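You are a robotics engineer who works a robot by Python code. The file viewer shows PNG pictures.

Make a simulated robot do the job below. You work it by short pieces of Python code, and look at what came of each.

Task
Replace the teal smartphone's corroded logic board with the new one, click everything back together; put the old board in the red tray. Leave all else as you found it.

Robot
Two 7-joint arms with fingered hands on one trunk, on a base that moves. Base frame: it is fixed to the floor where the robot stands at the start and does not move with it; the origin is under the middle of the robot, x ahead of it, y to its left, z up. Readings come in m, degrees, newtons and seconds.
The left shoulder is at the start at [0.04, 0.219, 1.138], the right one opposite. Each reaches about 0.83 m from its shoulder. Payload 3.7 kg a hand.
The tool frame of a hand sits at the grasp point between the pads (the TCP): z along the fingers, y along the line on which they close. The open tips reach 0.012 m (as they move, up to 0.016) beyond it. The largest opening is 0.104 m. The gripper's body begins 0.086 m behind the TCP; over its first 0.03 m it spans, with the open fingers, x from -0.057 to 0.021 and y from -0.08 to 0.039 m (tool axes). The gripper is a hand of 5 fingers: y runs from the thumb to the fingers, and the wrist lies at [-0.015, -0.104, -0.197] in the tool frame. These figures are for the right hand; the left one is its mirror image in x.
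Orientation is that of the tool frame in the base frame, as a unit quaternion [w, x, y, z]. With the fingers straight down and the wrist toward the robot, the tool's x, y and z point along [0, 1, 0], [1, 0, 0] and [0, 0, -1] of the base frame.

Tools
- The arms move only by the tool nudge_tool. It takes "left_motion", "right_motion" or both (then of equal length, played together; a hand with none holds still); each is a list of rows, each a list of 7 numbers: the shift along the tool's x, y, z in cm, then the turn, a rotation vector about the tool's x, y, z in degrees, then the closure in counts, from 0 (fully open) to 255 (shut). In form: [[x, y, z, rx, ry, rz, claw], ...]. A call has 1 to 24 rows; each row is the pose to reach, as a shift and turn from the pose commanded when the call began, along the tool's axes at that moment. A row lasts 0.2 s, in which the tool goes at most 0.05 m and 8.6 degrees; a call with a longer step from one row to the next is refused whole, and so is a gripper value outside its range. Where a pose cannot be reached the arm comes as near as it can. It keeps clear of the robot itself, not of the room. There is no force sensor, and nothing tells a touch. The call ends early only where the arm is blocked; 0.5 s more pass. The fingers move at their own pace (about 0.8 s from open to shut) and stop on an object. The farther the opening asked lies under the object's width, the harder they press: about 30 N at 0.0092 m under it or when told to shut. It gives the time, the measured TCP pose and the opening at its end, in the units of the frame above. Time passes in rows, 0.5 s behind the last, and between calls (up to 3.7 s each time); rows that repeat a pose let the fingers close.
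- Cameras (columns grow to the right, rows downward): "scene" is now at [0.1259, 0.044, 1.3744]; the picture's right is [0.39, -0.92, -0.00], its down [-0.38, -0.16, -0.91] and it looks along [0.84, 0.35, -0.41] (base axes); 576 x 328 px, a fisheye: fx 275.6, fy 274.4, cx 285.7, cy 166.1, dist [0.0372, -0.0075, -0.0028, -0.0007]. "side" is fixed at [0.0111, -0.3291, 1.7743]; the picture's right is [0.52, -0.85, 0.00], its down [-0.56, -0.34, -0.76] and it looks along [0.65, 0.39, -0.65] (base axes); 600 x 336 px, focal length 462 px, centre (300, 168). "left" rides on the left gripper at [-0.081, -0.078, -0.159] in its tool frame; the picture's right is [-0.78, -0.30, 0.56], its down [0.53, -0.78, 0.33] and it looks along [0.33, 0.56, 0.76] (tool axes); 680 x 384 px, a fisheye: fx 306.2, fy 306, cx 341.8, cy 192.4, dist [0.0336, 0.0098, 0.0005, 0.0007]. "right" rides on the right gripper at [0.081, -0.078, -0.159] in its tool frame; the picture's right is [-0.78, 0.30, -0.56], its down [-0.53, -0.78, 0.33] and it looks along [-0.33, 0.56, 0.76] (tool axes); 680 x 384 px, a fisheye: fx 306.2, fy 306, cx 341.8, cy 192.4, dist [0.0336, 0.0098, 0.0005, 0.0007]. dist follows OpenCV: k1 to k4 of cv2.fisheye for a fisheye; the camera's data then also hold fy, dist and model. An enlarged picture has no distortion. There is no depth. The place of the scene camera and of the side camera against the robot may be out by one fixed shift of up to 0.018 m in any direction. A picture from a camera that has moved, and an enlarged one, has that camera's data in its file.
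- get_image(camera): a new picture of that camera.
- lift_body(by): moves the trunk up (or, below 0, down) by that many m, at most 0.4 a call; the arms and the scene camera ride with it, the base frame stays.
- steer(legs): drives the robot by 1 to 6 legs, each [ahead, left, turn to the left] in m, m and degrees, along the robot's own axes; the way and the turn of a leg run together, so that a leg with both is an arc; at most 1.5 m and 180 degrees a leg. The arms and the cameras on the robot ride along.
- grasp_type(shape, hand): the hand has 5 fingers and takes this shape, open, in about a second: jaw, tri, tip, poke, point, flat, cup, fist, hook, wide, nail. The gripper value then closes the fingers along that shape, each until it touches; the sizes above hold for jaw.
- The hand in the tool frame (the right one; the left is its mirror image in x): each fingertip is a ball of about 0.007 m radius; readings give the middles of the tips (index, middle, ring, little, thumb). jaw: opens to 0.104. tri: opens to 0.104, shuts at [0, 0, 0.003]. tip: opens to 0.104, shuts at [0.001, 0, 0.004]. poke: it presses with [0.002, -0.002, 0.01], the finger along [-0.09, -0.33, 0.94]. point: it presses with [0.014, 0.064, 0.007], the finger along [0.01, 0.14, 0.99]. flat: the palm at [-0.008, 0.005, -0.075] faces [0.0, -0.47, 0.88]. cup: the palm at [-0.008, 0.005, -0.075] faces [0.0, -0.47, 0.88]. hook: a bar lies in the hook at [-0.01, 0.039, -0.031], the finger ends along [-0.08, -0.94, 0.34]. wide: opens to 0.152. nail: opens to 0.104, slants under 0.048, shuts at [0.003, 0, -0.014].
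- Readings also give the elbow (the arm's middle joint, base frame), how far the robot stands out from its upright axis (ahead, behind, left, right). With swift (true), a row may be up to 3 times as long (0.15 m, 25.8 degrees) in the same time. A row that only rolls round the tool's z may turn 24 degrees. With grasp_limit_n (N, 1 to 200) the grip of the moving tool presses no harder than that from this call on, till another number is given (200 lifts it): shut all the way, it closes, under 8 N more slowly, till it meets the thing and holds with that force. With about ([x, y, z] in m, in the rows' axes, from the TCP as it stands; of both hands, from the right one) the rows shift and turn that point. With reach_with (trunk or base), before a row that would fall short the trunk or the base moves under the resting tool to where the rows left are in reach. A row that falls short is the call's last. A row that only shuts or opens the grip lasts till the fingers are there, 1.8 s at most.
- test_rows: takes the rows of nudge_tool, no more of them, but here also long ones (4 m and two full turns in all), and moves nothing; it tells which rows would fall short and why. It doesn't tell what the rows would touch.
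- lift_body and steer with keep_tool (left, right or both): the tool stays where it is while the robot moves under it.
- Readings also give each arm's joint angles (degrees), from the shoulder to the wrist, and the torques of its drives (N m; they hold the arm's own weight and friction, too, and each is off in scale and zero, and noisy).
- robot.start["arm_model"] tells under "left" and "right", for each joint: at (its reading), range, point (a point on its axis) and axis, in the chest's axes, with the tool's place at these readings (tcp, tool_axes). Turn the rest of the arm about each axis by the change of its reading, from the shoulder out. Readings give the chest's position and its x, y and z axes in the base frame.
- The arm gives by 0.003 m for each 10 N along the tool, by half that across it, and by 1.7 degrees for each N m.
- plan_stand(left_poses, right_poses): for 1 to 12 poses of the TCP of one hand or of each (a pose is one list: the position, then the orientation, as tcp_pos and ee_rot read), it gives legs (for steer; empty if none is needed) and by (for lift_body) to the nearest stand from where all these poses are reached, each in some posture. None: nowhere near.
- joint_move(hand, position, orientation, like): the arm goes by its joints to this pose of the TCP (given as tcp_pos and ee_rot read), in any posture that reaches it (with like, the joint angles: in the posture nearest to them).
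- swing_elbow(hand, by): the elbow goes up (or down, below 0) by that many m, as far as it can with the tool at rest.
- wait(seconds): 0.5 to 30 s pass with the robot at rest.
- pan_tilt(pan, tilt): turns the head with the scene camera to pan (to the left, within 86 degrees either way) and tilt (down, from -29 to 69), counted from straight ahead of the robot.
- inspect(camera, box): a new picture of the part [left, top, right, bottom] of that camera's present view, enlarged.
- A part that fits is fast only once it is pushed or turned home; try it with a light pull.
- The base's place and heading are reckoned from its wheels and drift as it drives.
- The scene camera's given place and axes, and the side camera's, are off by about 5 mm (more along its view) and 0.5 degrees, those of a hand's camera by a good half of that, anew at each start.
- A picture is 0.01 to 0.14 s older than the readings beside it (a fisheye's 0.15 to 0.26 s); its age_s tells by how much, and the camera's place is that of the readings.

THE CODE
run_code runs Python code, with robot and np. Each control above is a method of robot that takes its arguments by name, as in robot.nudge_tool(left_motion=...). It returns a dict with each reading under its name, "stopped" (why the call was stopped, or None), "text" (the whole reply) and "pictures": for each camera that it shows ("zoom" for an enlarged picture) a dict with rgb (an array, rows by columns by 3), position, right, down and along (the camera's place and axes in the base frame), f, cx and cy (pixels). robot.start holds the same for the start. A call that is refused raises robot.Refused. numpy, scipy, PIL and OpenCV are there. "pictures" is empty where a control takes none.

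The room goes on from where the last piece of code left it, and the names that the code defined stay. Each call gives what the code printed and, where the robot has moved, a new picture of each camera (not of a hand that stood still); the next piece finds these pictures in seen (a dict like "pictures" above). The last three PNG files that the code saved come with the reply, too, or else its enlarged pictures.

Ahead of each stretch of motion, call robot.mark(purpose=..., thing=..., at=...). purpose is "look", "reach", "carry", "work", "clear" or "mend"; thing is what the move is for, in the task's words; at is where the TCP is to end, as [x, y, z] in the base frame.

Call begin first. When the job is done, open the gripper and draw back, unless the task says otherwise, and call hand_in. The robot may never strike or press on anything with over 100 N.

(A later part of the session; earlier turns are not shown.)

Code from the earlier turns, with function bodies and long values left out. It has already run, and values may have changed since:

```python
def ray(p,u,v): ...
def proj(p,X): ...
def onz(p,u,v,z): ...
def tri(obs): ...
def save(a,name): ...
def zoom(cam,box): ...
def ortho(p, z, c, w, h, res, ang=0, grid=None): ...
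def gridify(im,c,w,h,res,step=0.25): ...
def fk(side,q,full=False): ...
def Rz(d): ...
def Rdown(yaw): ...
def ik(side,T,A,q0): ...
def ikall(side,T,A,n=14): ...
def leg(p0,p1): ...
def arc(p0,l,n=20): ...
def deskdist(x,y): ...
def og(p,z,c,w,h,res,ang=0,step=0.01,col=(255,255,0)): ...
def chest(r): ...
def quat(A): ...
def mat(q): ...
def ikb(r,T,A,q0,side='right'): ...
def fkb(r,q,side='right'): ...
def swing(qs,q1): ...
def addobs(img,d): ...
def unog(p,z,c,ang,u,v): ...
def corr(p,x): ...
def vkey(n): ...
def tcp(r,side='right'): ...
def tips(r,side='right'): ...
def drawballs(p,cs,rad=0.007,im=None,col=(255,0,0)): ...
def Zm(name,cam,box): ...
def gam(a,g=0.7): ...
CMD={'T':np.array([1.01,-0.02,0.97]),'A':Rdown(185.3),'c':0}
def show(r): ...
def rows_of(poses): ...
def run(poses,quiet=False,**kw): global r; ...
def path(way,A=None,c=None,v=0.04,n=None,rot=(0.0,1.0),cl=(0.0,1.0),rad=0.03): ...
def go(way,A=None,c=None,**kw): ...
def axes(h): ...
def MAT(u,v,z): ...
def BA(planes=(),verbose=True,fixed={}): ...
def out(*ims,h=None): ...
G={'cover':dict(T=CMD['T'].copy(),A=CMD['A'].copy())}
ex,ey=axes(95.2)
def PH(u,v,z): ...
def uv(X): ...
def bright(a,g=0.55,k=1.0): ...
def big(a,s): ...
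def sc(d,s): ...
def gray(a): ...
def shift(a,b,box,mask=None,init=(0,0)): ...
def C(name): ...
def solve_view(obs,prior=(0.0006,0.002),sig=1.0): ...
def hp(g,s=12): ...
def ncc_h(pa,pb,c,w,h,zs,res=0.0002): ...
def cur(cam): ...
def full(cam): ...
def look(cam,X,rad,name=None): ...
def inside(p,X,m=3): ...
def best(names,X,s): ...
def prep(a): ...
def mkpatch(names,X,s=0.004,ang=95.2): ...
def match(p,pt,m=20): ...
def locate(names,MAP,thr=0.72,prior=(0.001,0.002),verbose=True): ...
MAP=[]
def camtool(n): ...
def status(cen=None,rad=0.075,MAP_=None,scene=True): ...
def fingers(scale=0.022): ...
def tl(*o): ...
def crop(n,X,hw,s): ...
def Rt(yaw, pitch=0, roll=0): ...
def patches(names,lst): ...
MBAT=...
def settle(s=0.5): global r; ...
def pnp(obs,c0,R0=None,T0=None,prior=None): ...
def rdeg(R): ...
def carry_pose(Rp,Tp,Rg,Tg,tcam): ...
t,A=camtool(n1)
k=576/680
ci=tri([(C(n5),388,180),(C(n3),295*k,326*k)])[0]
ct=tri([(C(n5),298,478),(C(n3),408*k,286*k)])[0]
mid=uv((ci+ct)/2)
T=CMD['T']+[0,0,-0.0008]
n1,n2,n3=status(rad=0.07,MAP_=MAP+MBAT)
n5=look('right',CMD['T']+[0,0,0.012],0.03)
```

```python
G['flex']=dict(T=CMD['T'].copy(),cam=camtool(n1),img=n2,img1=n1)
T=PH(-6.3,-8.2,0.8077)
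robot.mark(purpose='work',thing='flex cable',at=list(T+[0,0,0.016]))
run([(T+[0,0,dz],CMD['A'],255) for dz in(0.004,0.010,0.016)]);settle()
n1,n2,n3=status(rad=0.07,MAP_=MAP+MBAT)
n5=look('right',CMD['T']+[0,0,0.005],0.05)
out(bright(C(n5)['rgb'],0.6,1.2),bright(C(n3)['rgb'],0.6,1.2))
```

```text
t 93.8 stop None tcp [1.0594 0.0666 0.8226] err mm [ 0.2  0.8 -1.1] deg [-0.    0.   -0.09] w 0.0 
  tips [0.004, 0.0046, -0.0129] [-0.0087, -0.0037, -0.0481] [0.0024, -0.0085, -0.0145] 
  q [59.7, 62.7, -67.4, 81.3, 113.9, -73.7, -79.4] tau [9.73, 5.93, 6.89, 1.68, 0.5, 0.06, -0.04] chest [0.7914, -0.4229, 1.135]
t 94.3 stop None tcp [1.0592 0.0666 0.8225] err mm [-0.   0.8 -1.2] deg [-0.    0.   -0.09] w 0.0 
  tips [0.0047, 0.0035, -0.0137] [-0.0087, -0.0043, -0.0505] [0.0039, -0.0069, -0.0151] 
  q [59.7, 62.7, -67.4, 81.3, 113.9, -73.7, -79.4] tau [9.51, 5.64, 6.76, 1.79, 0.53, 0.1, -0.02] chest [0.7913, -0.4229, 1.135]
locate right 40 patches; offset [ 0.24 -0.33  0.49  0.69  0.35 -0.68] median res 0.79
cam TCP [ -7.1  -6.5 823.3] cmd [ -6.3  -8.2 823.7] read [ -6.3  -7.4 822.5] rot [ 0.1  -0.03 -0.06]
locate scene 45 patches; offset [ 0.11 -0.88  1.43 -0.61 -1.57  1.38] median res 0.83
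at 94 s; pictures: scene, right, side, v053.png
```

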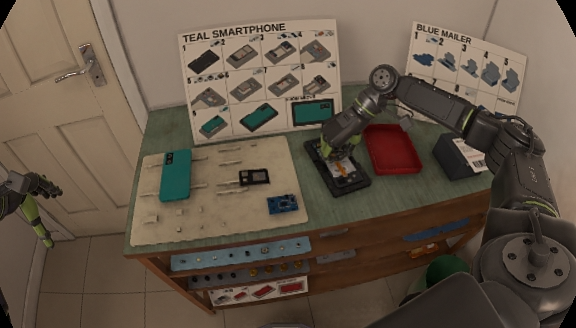

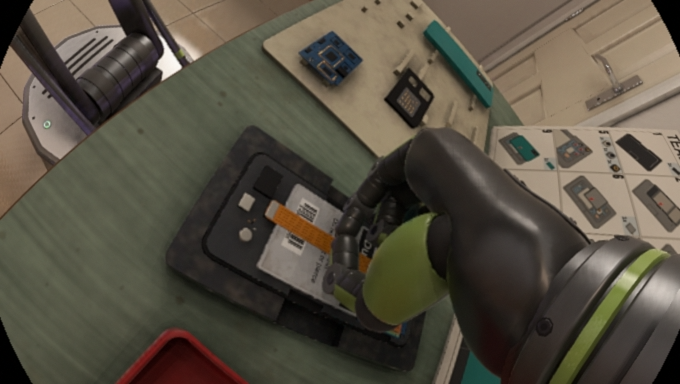

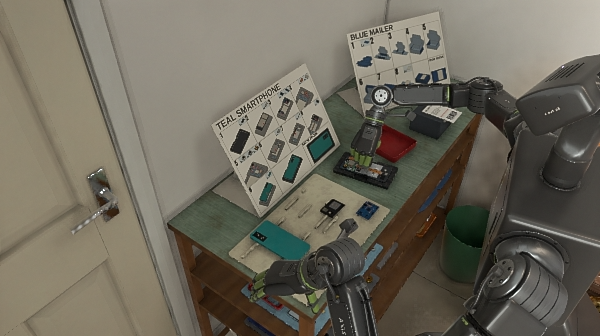

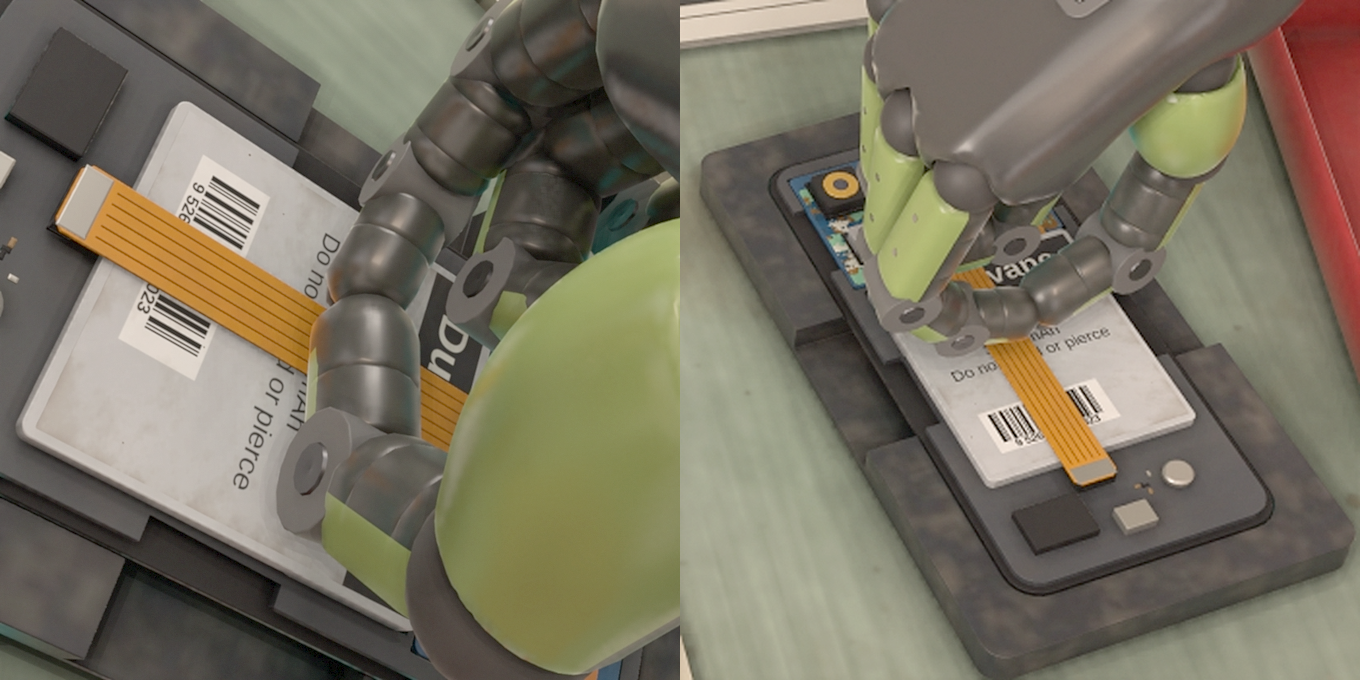

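```python
T=PH(-5.5,-49.0,0.814)
robot.mark(purpose='mend',thing='flex cable',at=list(PH(-5.5,-49,0.809)))
go([T+[0,0,0.008],T],c=222,v=0.025,cl=(0,0.4),rad=0.008);settle()
n1,n2,n3=status(rad=0.06,MAP_=MAP+MBAT)
n5=look('right',CMD['T']+[0,0,0.010],0.03)
out(bright(C(n5)['rgb'],0.6,1.4),bright(C(n3)['rgb'],0.6,1.4))
```

```text
t 95.4 stop None tcp [1.0624 0.0265 0.8144] err mm [-1.3  1.2  0.4] deg [-0.    0.   -0.09] w 0.0135 
  tips [0.0035, 0.0143, -0.0126] [-0.0096, -0.0036, -0.0481] [0.0024, -0.0154, -0.0151] 
  q [55.0, 69.2, -67.1, 91.1, 114.5, -69.0, -78.2] tau [8.63, 7.82, 6.81, 2.32, 0.59, 0.04, 0.02] chest [0.7914, -0.4229, 1.135]
t 95.9 stop None tcp [1.0624 0.0248 0.8143] err mm [-1.3 -0.5  0.3] deg [-0.    0.   -0.09] w 0.0135 
  tips [0.0035, 0.0143, -0.0126] [-0.0096, -0.0036, -0.0481] [0.0024, -0.0154, -0.0151] 
  q [55.0, 69.3, -67.0, 91.2, 114.6, -69.0, -78.1] tau [8.78, 6.57, 6.85, 1.35, 0.48, 0.06, -0.02] chest [0.7914, -0.4232, 1.135]
locate right 27 patches; offset [ 1.03 -1.17  0.85  0.91  0.84  0.48] median res 0.64
cam TCP [ -7.2 -47.4 815.2] cmd [ -5.5 -49.  814. ] read [ -6.9 -49.3 814.3] rot [ 0.03 -0.11 -0.09]
locate scene 39 patches; offset [-0.09 -0.11  1.26  0.42 -1.3   0.26] median res 0.75
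at 96 s; pictures: scene, right, side, v054.png
```

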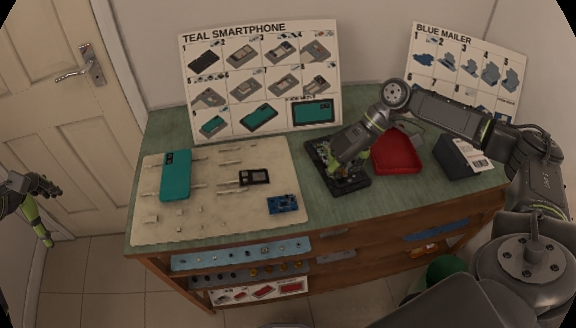

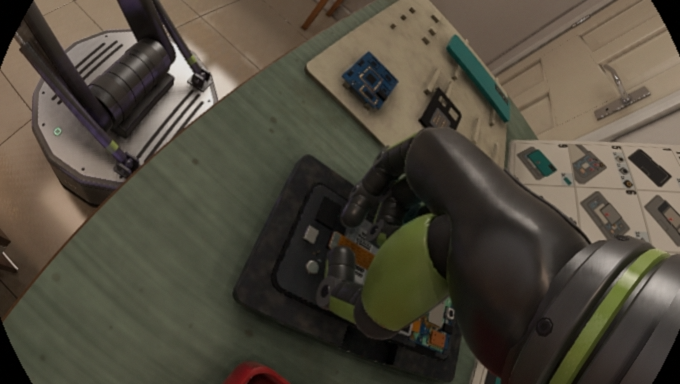

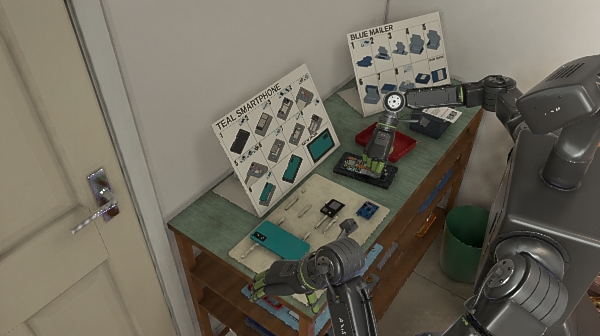

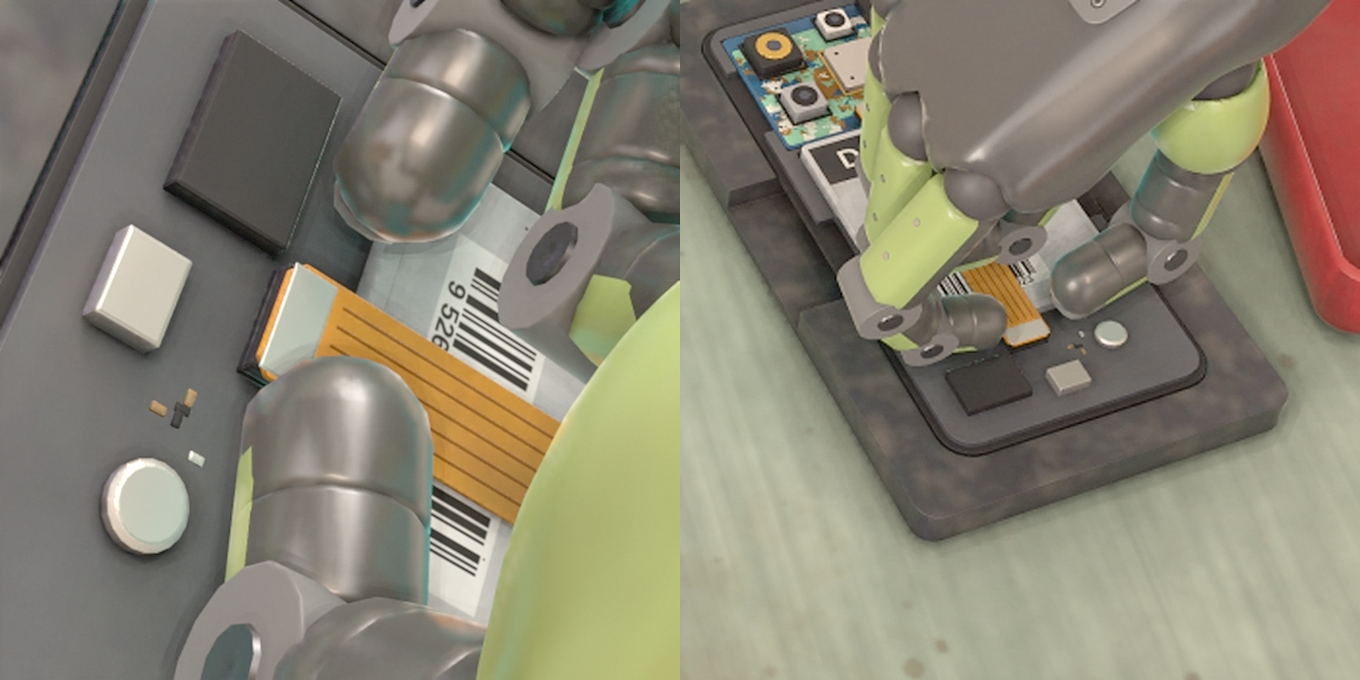

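```python
t,A=camtool(n1)
ci=t+A@np.array([3.0,14.2,-13.8])/1000;ct=t+A@np.array([2.8,-15.8,-15.3])/1000
a=look('right',ci+[0,0,-0.004],0.012);b=look('right',ct+[0,0,-0.004],0.014)
out(bright(drawballs(C(a),[ci],0.0067),0.6,1.8),bright(drawballs(C(b),[ct],0.0077),0.6,1.8))
zn=t[2]+0.0079
out(bright(og(C(n5),zn,PH(-5.5,-50,0),0.06,0.04,0.00005,95.2,0.002),0.6,1.6))
print(zn,uv(ci),uv(ct))
```

```text
0.8230818834994088 [-21.4 -50.4 829. ] [  8.6 -50.3 830.5]
at 96 s; pictures: v055.png, v056.png
```

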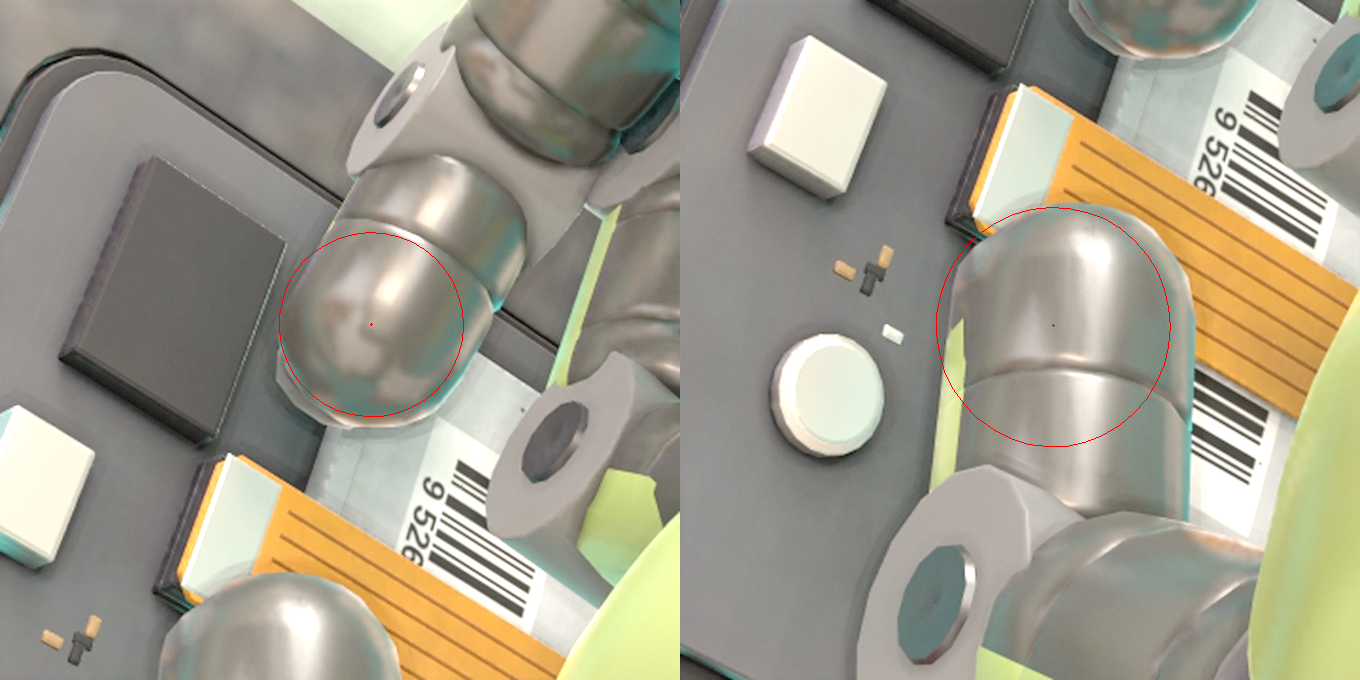

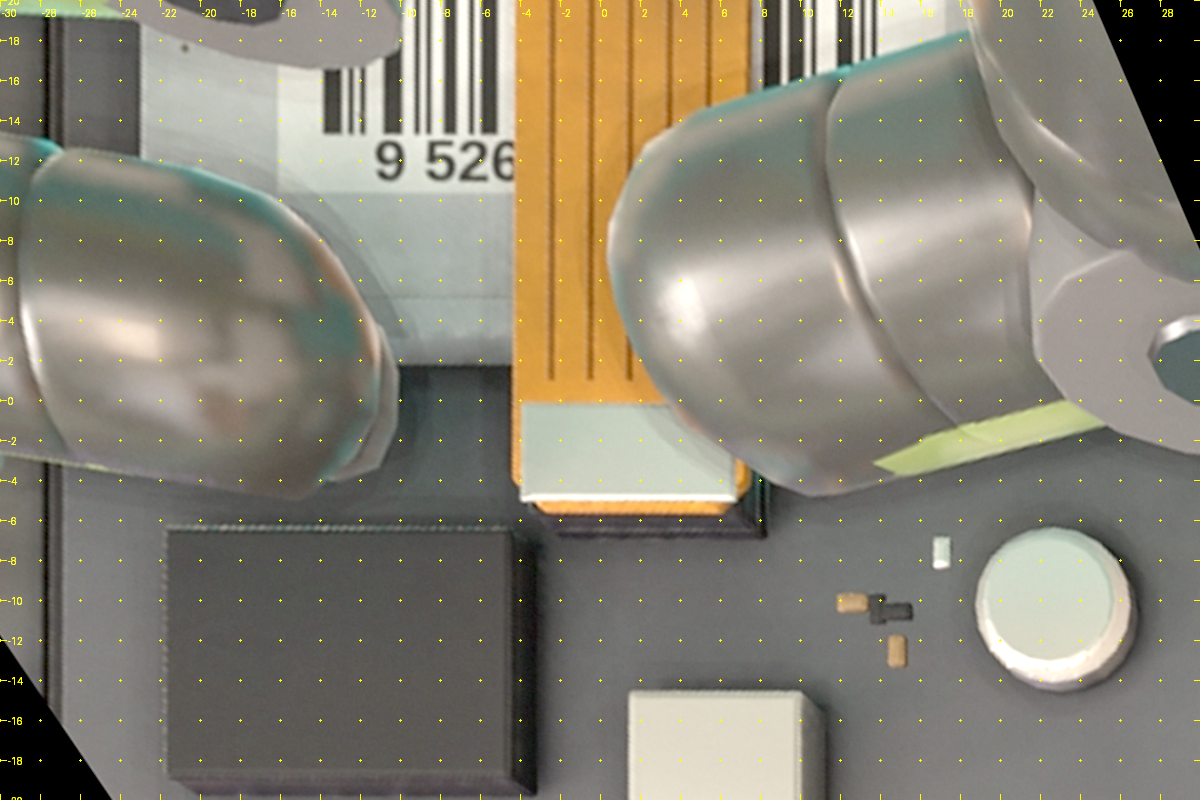

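```python
T=PH(-5.0,-49.8,0.8080)
go([T],n=3);settle()
n1,n2,n3=status(rad=0.06,MAP_=MAP+MBAT,scene=False)
run([(T,CMD['A'],255)],grasp_limit_n=7);settle()
n1,n2,n3=status(rad=0.06,MAP_=MAP+MBAT)
n5=look('right',CMD['T']+[0,0,0.010],0.02)
out(bright(C(n5)['rgb'],0.6,1.4),bright(C(n3)['rgb'],0.6,1.4))
```

```text
t 96.6 stop None tcp [1.063  0.0247 0.8105] err mm [-1.3  0.2  2.5] deg [-0.01  0.16 -0.09] w 0.0138 
  tips [0.0034, 0.0134, -0.0141] [-0.0096, -0.0036, -0.0481] [0.0024, -0.0154, -0.0151] 
  q [54.3, 69.3, -67.1, 90.9, 114.6, -68.4, -78.8] tau [7.03, 7.69, 6.02, 1.19, 0.21, -0.05, -0.08] chest [0.7913, -0.4233, 1.1351]
t 97.2 stop None tcp [1.0632 0.0244 0.8093] err mm [-1.1 -0.1  1.3] deg [-0.01  0.16 -0.09] w 0.0141 
  tips [0.0034, 0.0134, -0.0141] [-0.0096, -0.0036, -0.0481] [0.0024, -0.0154, -0.0151] 
  q [54.3, 69.2, -67.1, 90.8, 114.6, -68.4, -78.8] tau [7.26, 7.04, 5.95, 1.16, 0.08, 0.16, -0.08] chest [0.7901, -0.4246, 1.1352]
locate right 27 patches; offset [ 1.03 -0.46 -0.05 -0.01 -1.86  1.63] median res 0.72
cam TCP [ -6.7 -48.4 809.7] cmd [ -5.  -49.8 808. ] read [ -6.1 -49.8 809.3] rot [-0.04 -0.13 -0.15]
t 98.3 stop None tcp [1.0636 0.0248 0.809 ] err mm [-0.7  0.3  1. ] deg [-0.    0.   -0.09] w 0.0072 
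  tips [0.0047, 0.0074, -0.0149] [-0.0081, -0.0042, -0.0521] [0.0038, -0.0112, -0.0156] 
  q [54.3, 69.2, -67.1, 90.8, 114.6, -68.4, -78.8] tau [7.73, 7.6, 5.94, 1.59, 0.28, -0.05, -0.06] chest [0.7904, -0.4244, 1.1351]
t 98.8 stop None tcp [1.0656 0.0251 0.8102] err mm [1.3 0.6 2.2] deg [-0.    0.   -0.09] w 0.003 
  tips [0.0053, 0.0031, -0.0161] [-0.0075, -0.0037, -0.0576] [0.0018, -0.0094, -0.0159] 
  q [54.2, 69.2, -67.1, 90.7, 114.6, -68.5, -79.0] tau [7.72, 6.25, 6.36, 2.47, 0.69, 0.18, 0.01] chest [0.7903, -0.4236, 1.1352]
locate right 26 patches; offset [ 0.59  0.18  0.9  -1.67 -0.86  0.09] median res 0.68
cam TCP [ -5.2 -48.5 808.8] cmd [ -5.  -49.8 808. ] read [ -3.7 -49.3 810.2] rot [-0.08 -0.19 -0.12]
locate scene 42 patches; offset [ 0.1   0.31  1.83  1.09 -1.41  0.18] median res 0.72
at 100 s; pictures: scene, right, side, v057.png
```

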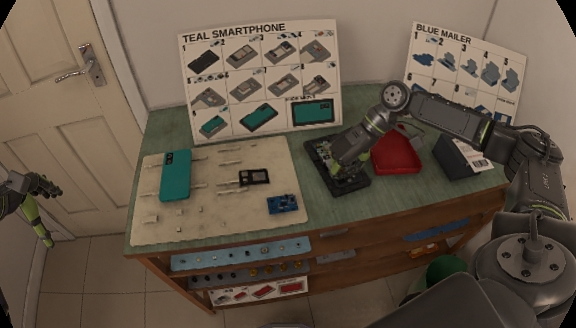

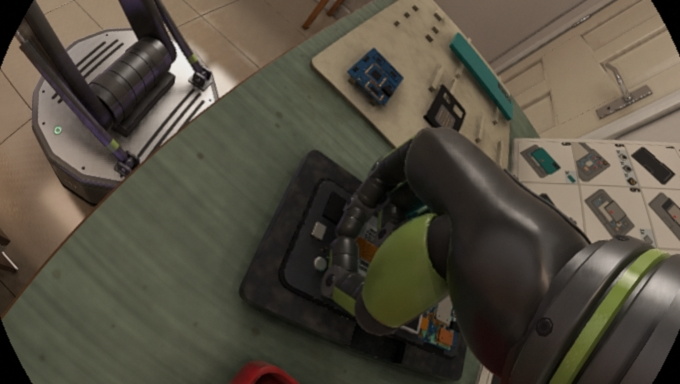

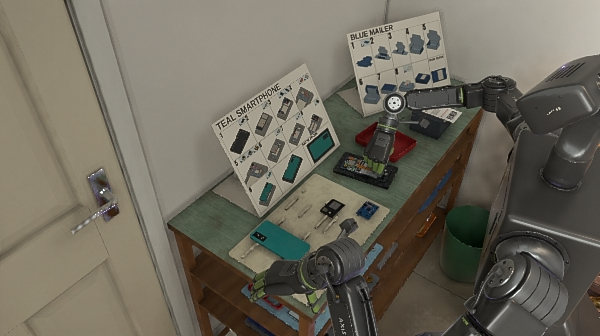

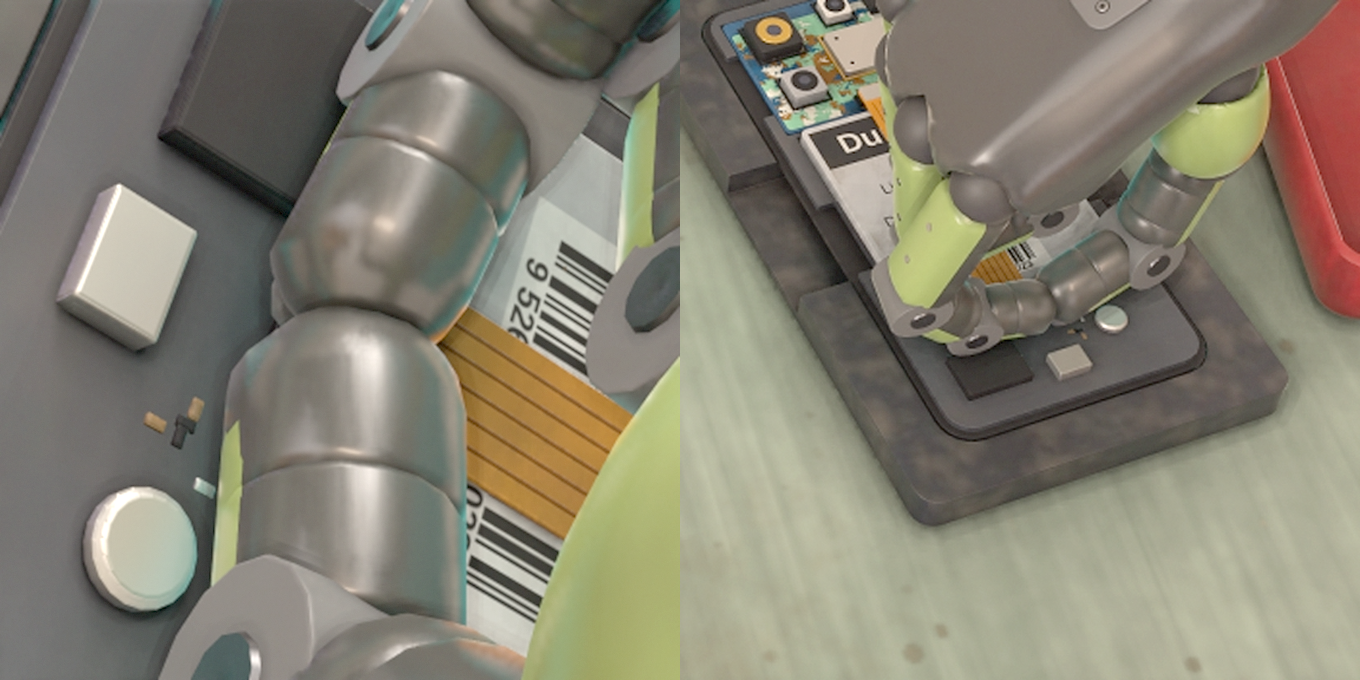

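```python
settle()
n1,n2,n3=status(rad=0.06,MAP_=MAP+MBAT)
s2=look('side',PH(-5,-30,0.82),0.05);out(big(bright(C(s2)['rgb'],0.6,1.5),2))
out(bright(og(C(n1),0.8197,PH(-5.2,-9,0),0.06,0.11,0.00012,95.2,0.005),0.6,1.2),bright(og(C(n3),0.8197,PH(-5.2,-9,0),0.06,0.11,0.00012,95.2,0.005),0.6,1.2))
```

```text
t 100.6 stop None tcp [1.0651 0.0249 0.8106] err mm [0.8 0.4 2.6] deg [-0.01  0.16 -0.09] w 0.0 
  tips [0.0044, 0.0025, -0.0161] [-0.0081, -0.0015, -0.0578] [0.0034, -0.009, -0.0147] 
  q [54.2, 69.2, -67.1, 90.7, 114.7, -68.5, -79.0] tau [7.51, 5.72, 6.16, 2.39, 0.67, 0.34, -0.03] chest [0.7901, -0.4237, 1.1352]
locate right 25 patches; offset [ 0.6   0.1   0.78 -1.18 -0.57 -0.09] median res 0.69
cam TCP [ -5.5 -48.6 809.2] cmd [ -5.  -49.8 808. ] read [ -4.2 -49.5 810.6] rot [-0.06 -0.15 -0.09]
locate scene 42 patches; offset [ 0.1   0.2   1.51  0.94 -1.55  0.65] median res 0.82
at 101 s; pictures: scene, side, v058.png, v059.png
```

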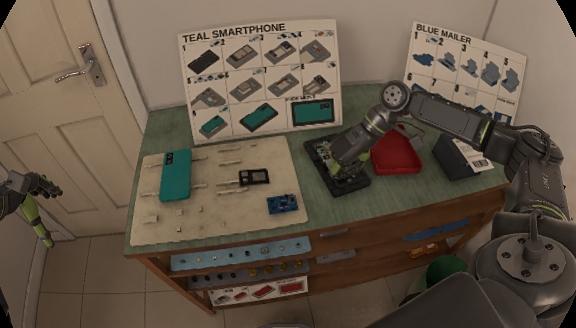

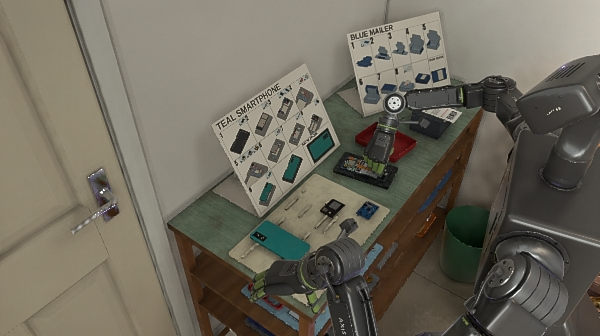

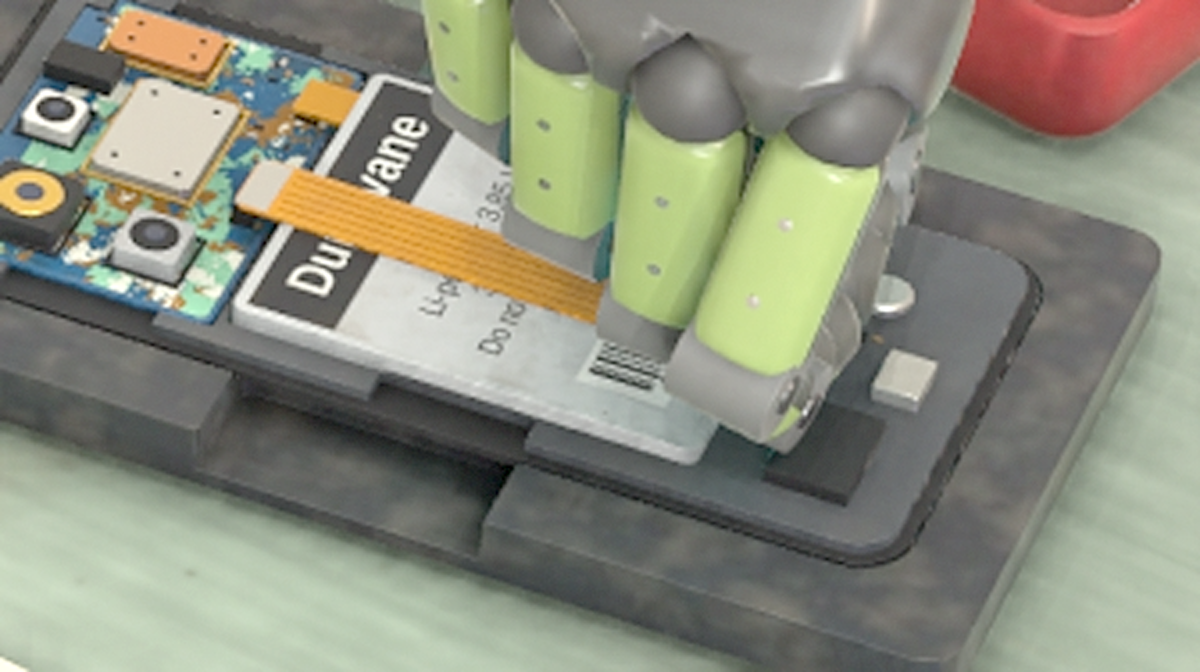

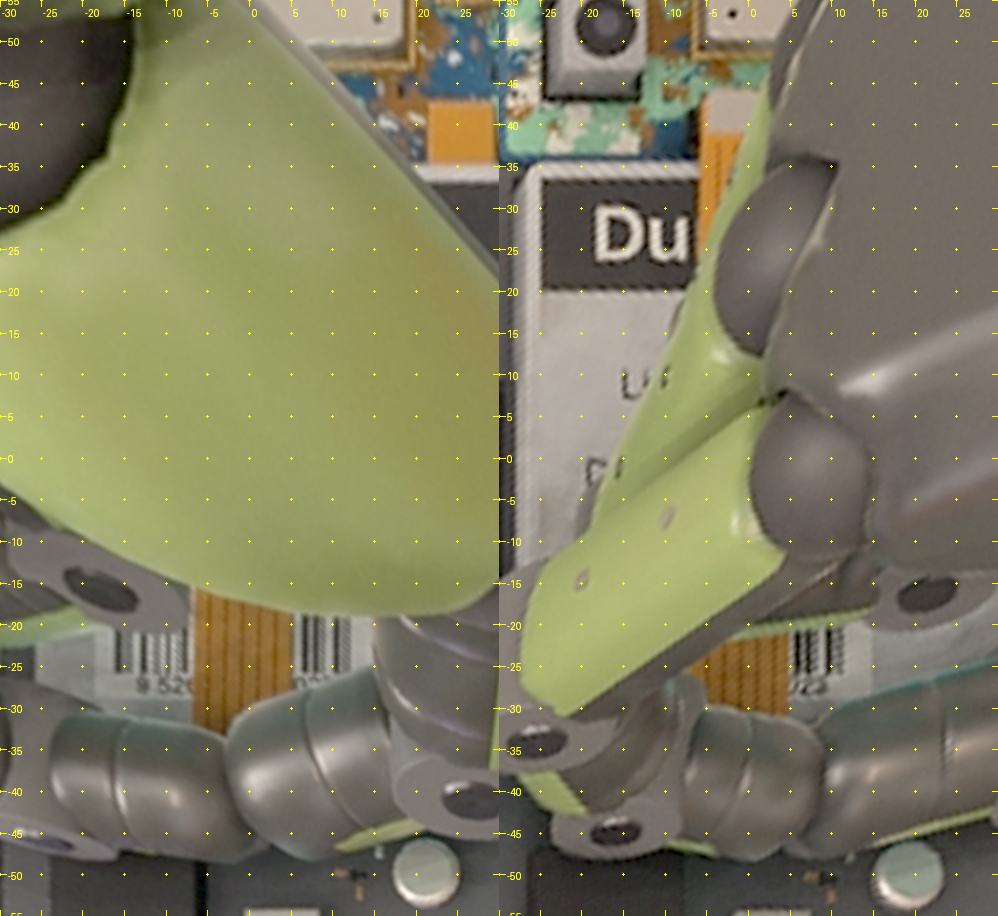

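```python
T=CMD['T'].copy()
robot.mark(purpose='work',thing='flex cable',at=list(T+[0,0,0.006]))
run([(T+[0,0,dz],CMD['A'],255) for dz in(0.002,0.004,0.006)]);settle()
n1,n2,n3=status(rad=0.06,MAP_=MAP+MBAT)
s2=look('side',PH(-5,-30,0.82),0.05)
n5=look('right',CMD['T']+[0,0,0.006],0.025)
out(bright(C(n5)['rgb'],0.6,1.4),bright(C(n3)['rgb'],0.6,1.4));out(big(bright(C(s2)['rgb'],0.6,1.5),2))
```

```text
t 101.9 stop None tcp [1.0629 0.024  0.8144] err mm [-1.4 -0.5  0.4] deg [-0.    0.   -0.09] w 0.0 
  tips [0.0054, 0.004, -0.0149] [-0.0081, -0.0015, -0.0578] [0.0033, -0.007, -0.0159] 
  q [55.9, 69.6, -68.8, 91.3, 115.1, -68.2, -78.6] tau [8.4, 7.2, 6.92, 1.42, 0.5, 0.01, 0.01] chest [0.79, -0.4236, 1.1357]
t 102.4 stop None tcp [1.0631 0.0241 0.8144] err mm [-1.2 -0.4  0.4] deg [-0.    0.   -0.09] w 0.0 
  tips [0.0054, 0.004, -0.0149] [-0.0081, -0.0015, -0.0578] [0.0033, -0.007, -0.0159] 
  q [55.9, 69.6, -68.8, 91.3, 115.1, -68.2, -78.6] tau [8.19, 6.74, 6.82, 1.72, 0.49, 0.13, -0.03] chest [0.79, -0.4236, 1.1357]
locate right 27 patches; offset [ 0.49 -1.4   0.85 -0.52  0.64  0.28] median res 0.61
cam TCP [ -6.6 -48.5 813.8] cmd [ -5.  -49.8 814. ] read [ -6.2 -50.1 814.4] rot [ 0.1  -0.09 -0.13]
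locate scene 41 patches; offset [ 0.07 -0.28  1.86  0.2  -1.38  0.61] median res 0.80
at 102 s; pictures: scene, right, side, v060.png, v061.png
```

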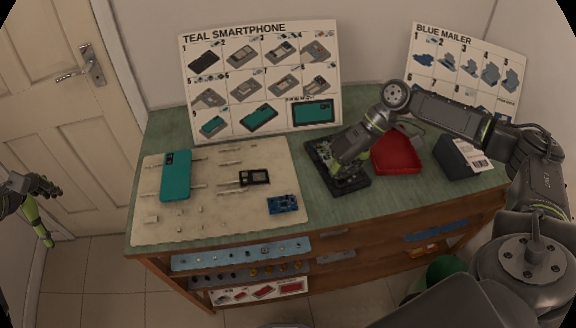

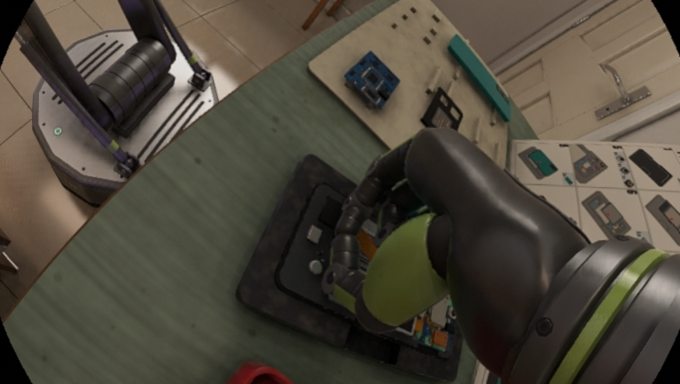

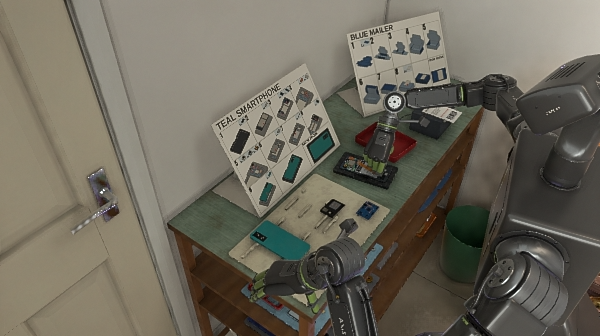

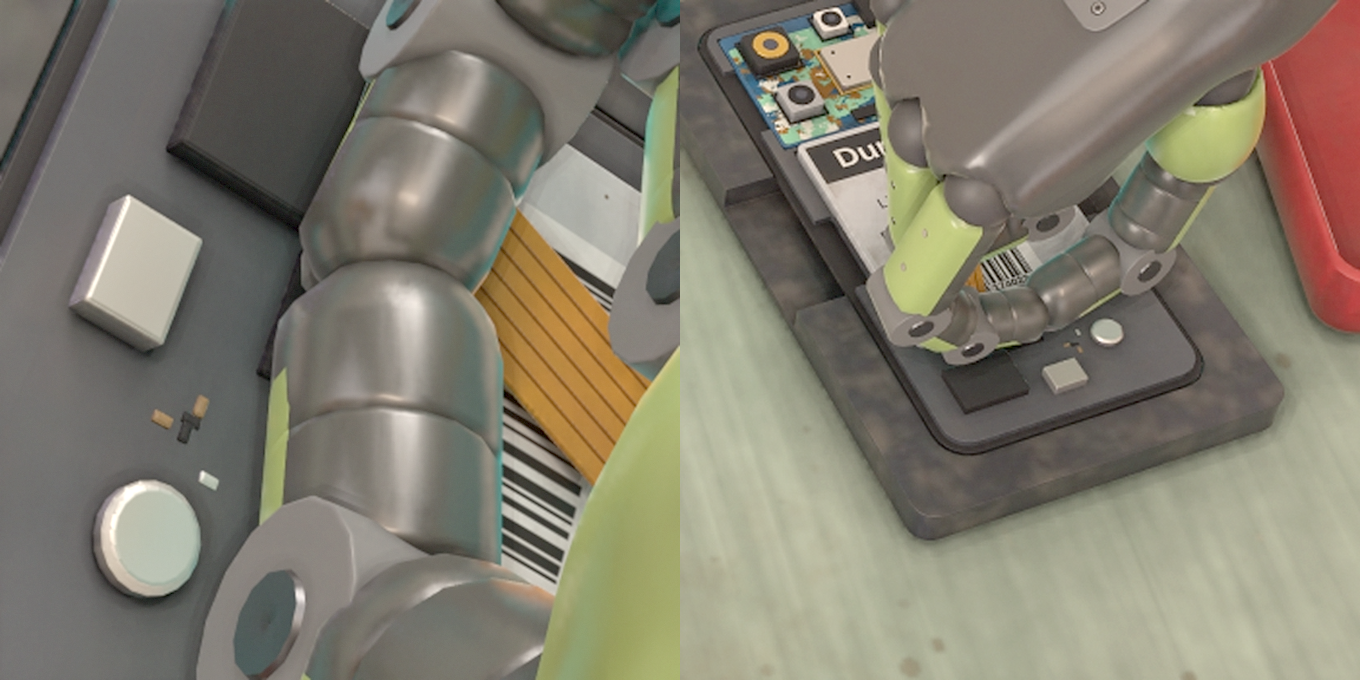

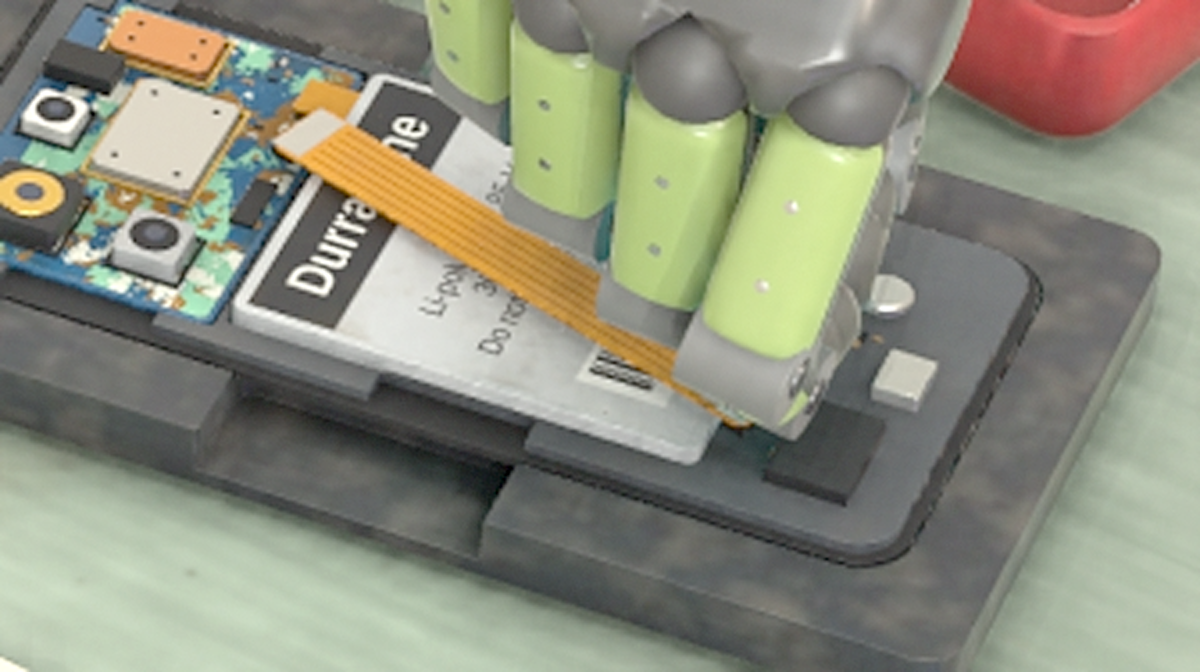

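```python
T=PH(-5,-30,0.835)
robot.mark(purpose='reach',thing='flex cable',at=list(T))
go([CMD['T']+[0,0,0.012],T],v=0.02,rad=0.008);settle()
n1,n2,n3=status(cen=PH(-5,-10,0.82),rad=0.07,MAP_=MAP)
s2=look('side',PH(-5,-15,0.82),0.05)
n5=look('right',PH(-8,-35,0.82),0.035)
out(bright(C(n5)['rgb'],0.6,1.4),bright(C(n3)['rgb'],0.6,1.4));out(big(bright(C(s2)['rgb'],0.6,1.5),2))
```

```text
t 103.3 stop None tcp [1.0636 0.0443 0.8334] err mm [ 1.1  0.1 -1.6] deg [-0.08  0.08 -0.09] w 0.0 
  tips [0.0054, 0.004, -0.0149] [-0.0081, -0.0015, -0.0578] [0.0033, -0.007, -0.0159] 
  q [58.9, 67.2, -67.4, 87.8, 114.9, -72.4, -77.5] tau [8.96, 7.18, 6.87, 2.05, 0.43, 0.14, 0.01] chest [0.7899, -0.4231, 1.1357]
t 103.8 stop None tcp [1.064  0.0439 0.8334] err mm [ 1.5 -0.3 -1.6] deg [-0.    0.   -0.09] w 0.0 
  tips [0.0054, 0.004, -0.0149] [-0.0081, -0.0015, -0.0578] [0.0033, -0.007, -0.0159] 
  q [58.9, 67.3, -67.4, 87.9, 114.9, -72.4, -77.5] tau [8.66, 6.53, 6.92, 1.61, 0.5, 0.13, -0.03] chest [0.79, -0.4234, 1.1357]
locate right 29 patches; offset [ 0.28 -0.72  1.61  0.6   1.71  0.76] median res 0.58
cam TCP [ -5.6 -30.  834.4] cmd [ -5. -30. 835.] read [ -3.5 -30.5 833.4] rot [ 0.07 -0.1  -0.11]
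locate scene 38 patches; offset [-0.02 -0.86  0.63 -0.57 -1.29  1.5 ] median res 0.66
at 104 s; pictures: scene, right, side, v062.png, v063.png
```

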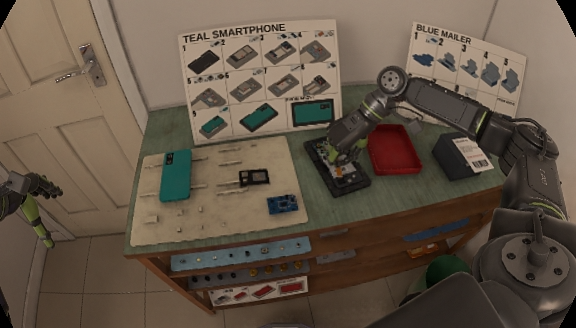

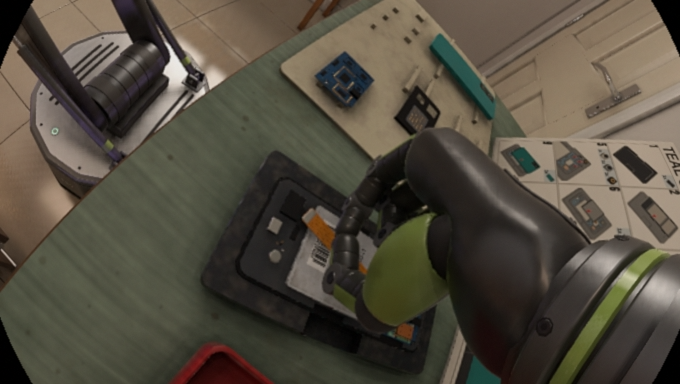

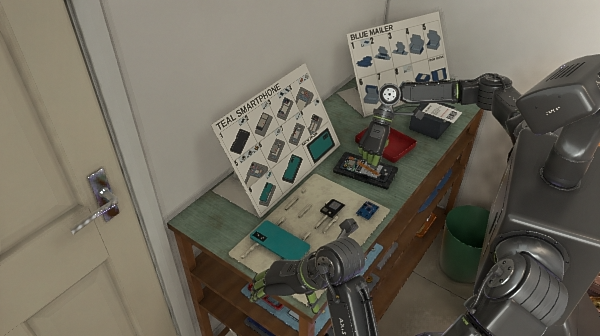

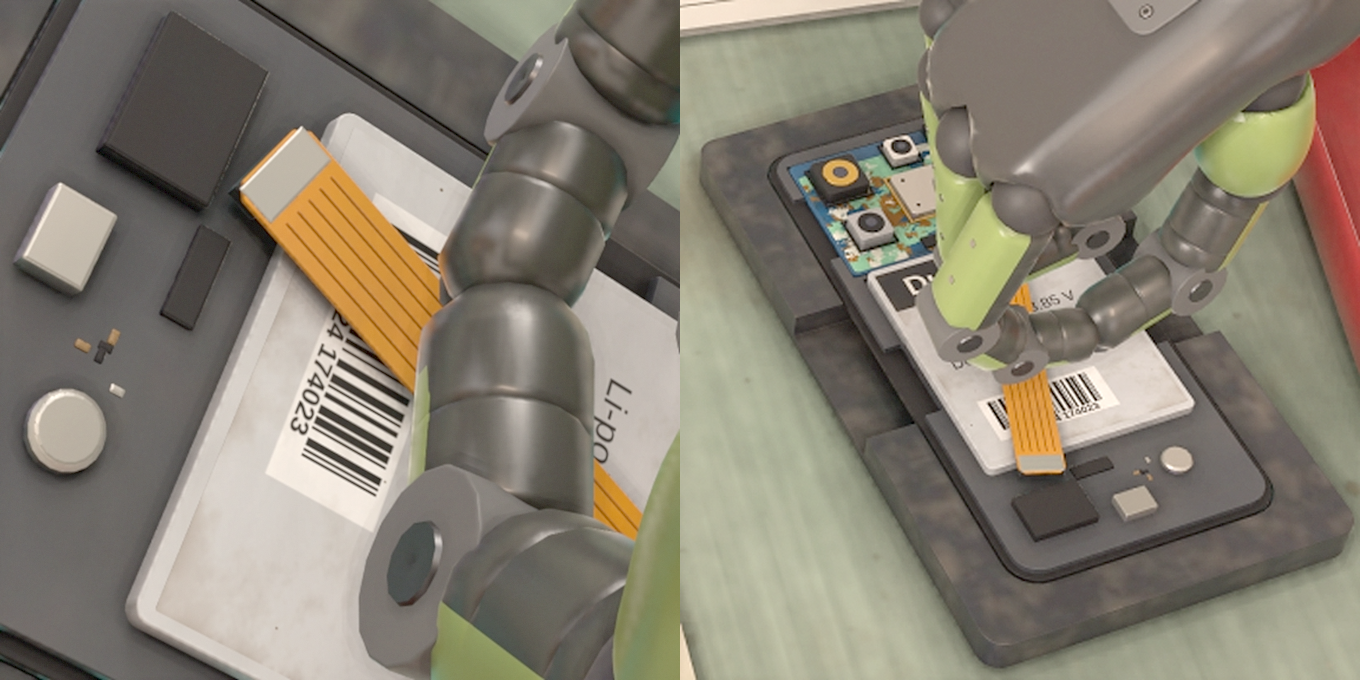

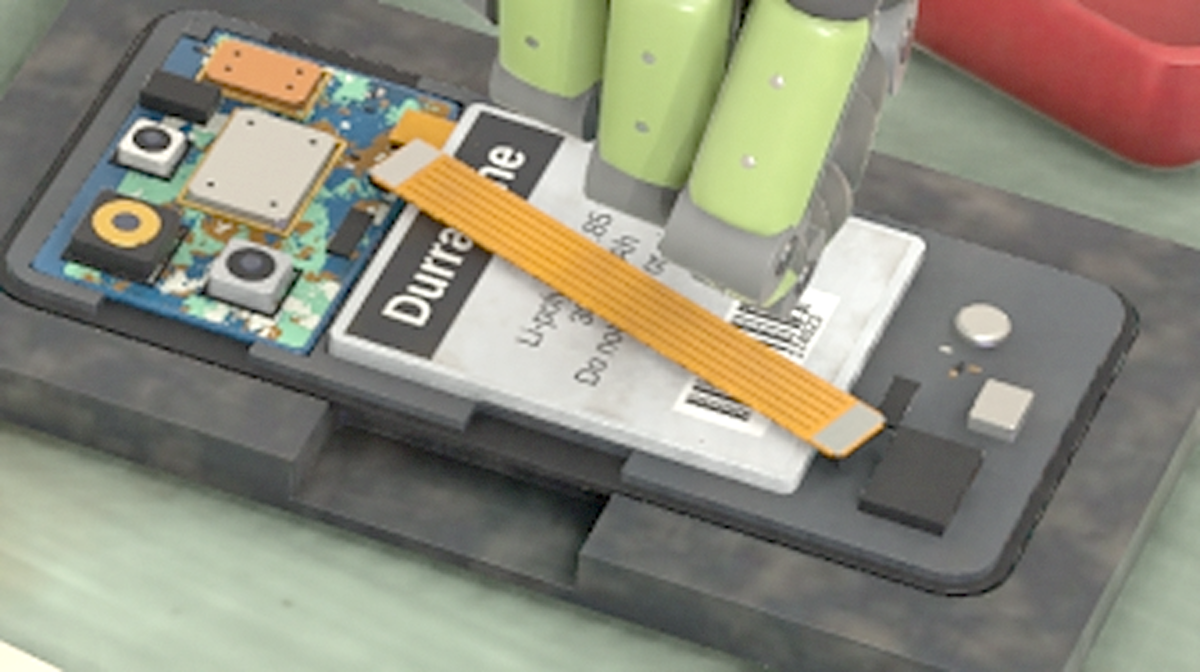

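```python
out(bright(og(C('i1'),0.8186,PH(-1.5,-9,0),0.09,0.09,0.0001,95.2,0.005),0.6,1.2))
T=PH(-1.0,-10,0.838)
robot.mark(purpose='reach',thing='battery',at=list(PH(-1,-10,0.823)))
go([PH(-3,-20,0.846)],v=0.03,quiet=True)
r=robot.grasp_type(shape='tip',hand='right');CMD['c']=0;show(r)
go([T],c=78,v=0.02);settle()
n1,n2,n3=status(rad=0.07,MAP_=MAP)
n5=look('right',CMD['T'],0.055)
out(bright(drawballs(C(n5),tips(r)),0.6,1.4),bright(drawballs(C(n3),tips(r)),0.6,1.4))
```

```text
t 105.5 stop None tcp [1.0621 0.0541 0.8464] err mm [-1.5 -0.3  0.4] deg [-0.    0.   -0.09] w 0.0907 
  tips [-0.0007, 0.0557, 0.0037] [-0.0086, -0.0023, -0.0476] [-0.0004, -0.0556, 0.0027] 
  q [60.7, 66.0, -66.7, 85.8, 114.7, -74.6, -77.0] tau [9.21, 6.53, 6.98, 1.8, 0.53, 0.11, 0.0] chest [0.79, -0.4234, 1.1357]
t 106.8 stop None tcp [1.0647 0.0651 0.8389] err mm [0.  0.6 0.9] deg [-0.08  0.08 -0.09] w 0.0775 
  tips [0.0003, 0.0452, 0.0034] [-0.0092, -0.005, -0.0467] [-0.0001, -0.0472, 0.0028] 
  q [60.6, 63.9, -66.7, 82.3, 114.3, -75.2, -78.6] tau [9.43, 6.52, 6.89, 1.99, 0.45, 0.2, 0.02] chest [0.7899, -0.4232, 1.1357]
t 107.3 stop None tcp [1.0649 0.065  0.8389] err mm [0.2 0.5 0.9] deg [-0.    0.   -0.09] w 0.076 
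  tips [-0.0001, 0.0419, 0.0048] [-0.0092, -0.005, -0.0467] [-0.0009, -0.0445, 0.0028] 
  q [60.6, 63.9, -66.7, 82.3, 114.3, -75.2, -78.6] tau [9.66, 6.66, 6.88, 1.84, 0.52, 0.08, -0.01] chest [0.79, -0.4233, 1.1357]
locate right 29 patches; offset [ 0.3  -1.43  1.22 -0.08  0.52  0.65] median res 0.72
cam TCP [ -2.6  -9.2 838. ] cmd [ -1. -10. 838.] read [ -0.7  -9.5 838.9] rot [ 0.11 -0.15 -0.13]
locate scene 37 patches; offset [ 0.16 -0.95  0.96 -0.65 -1.61  1.13] median res 0.60
at 107 s; pictures: scene, right, side, v064.png, v065.png
```

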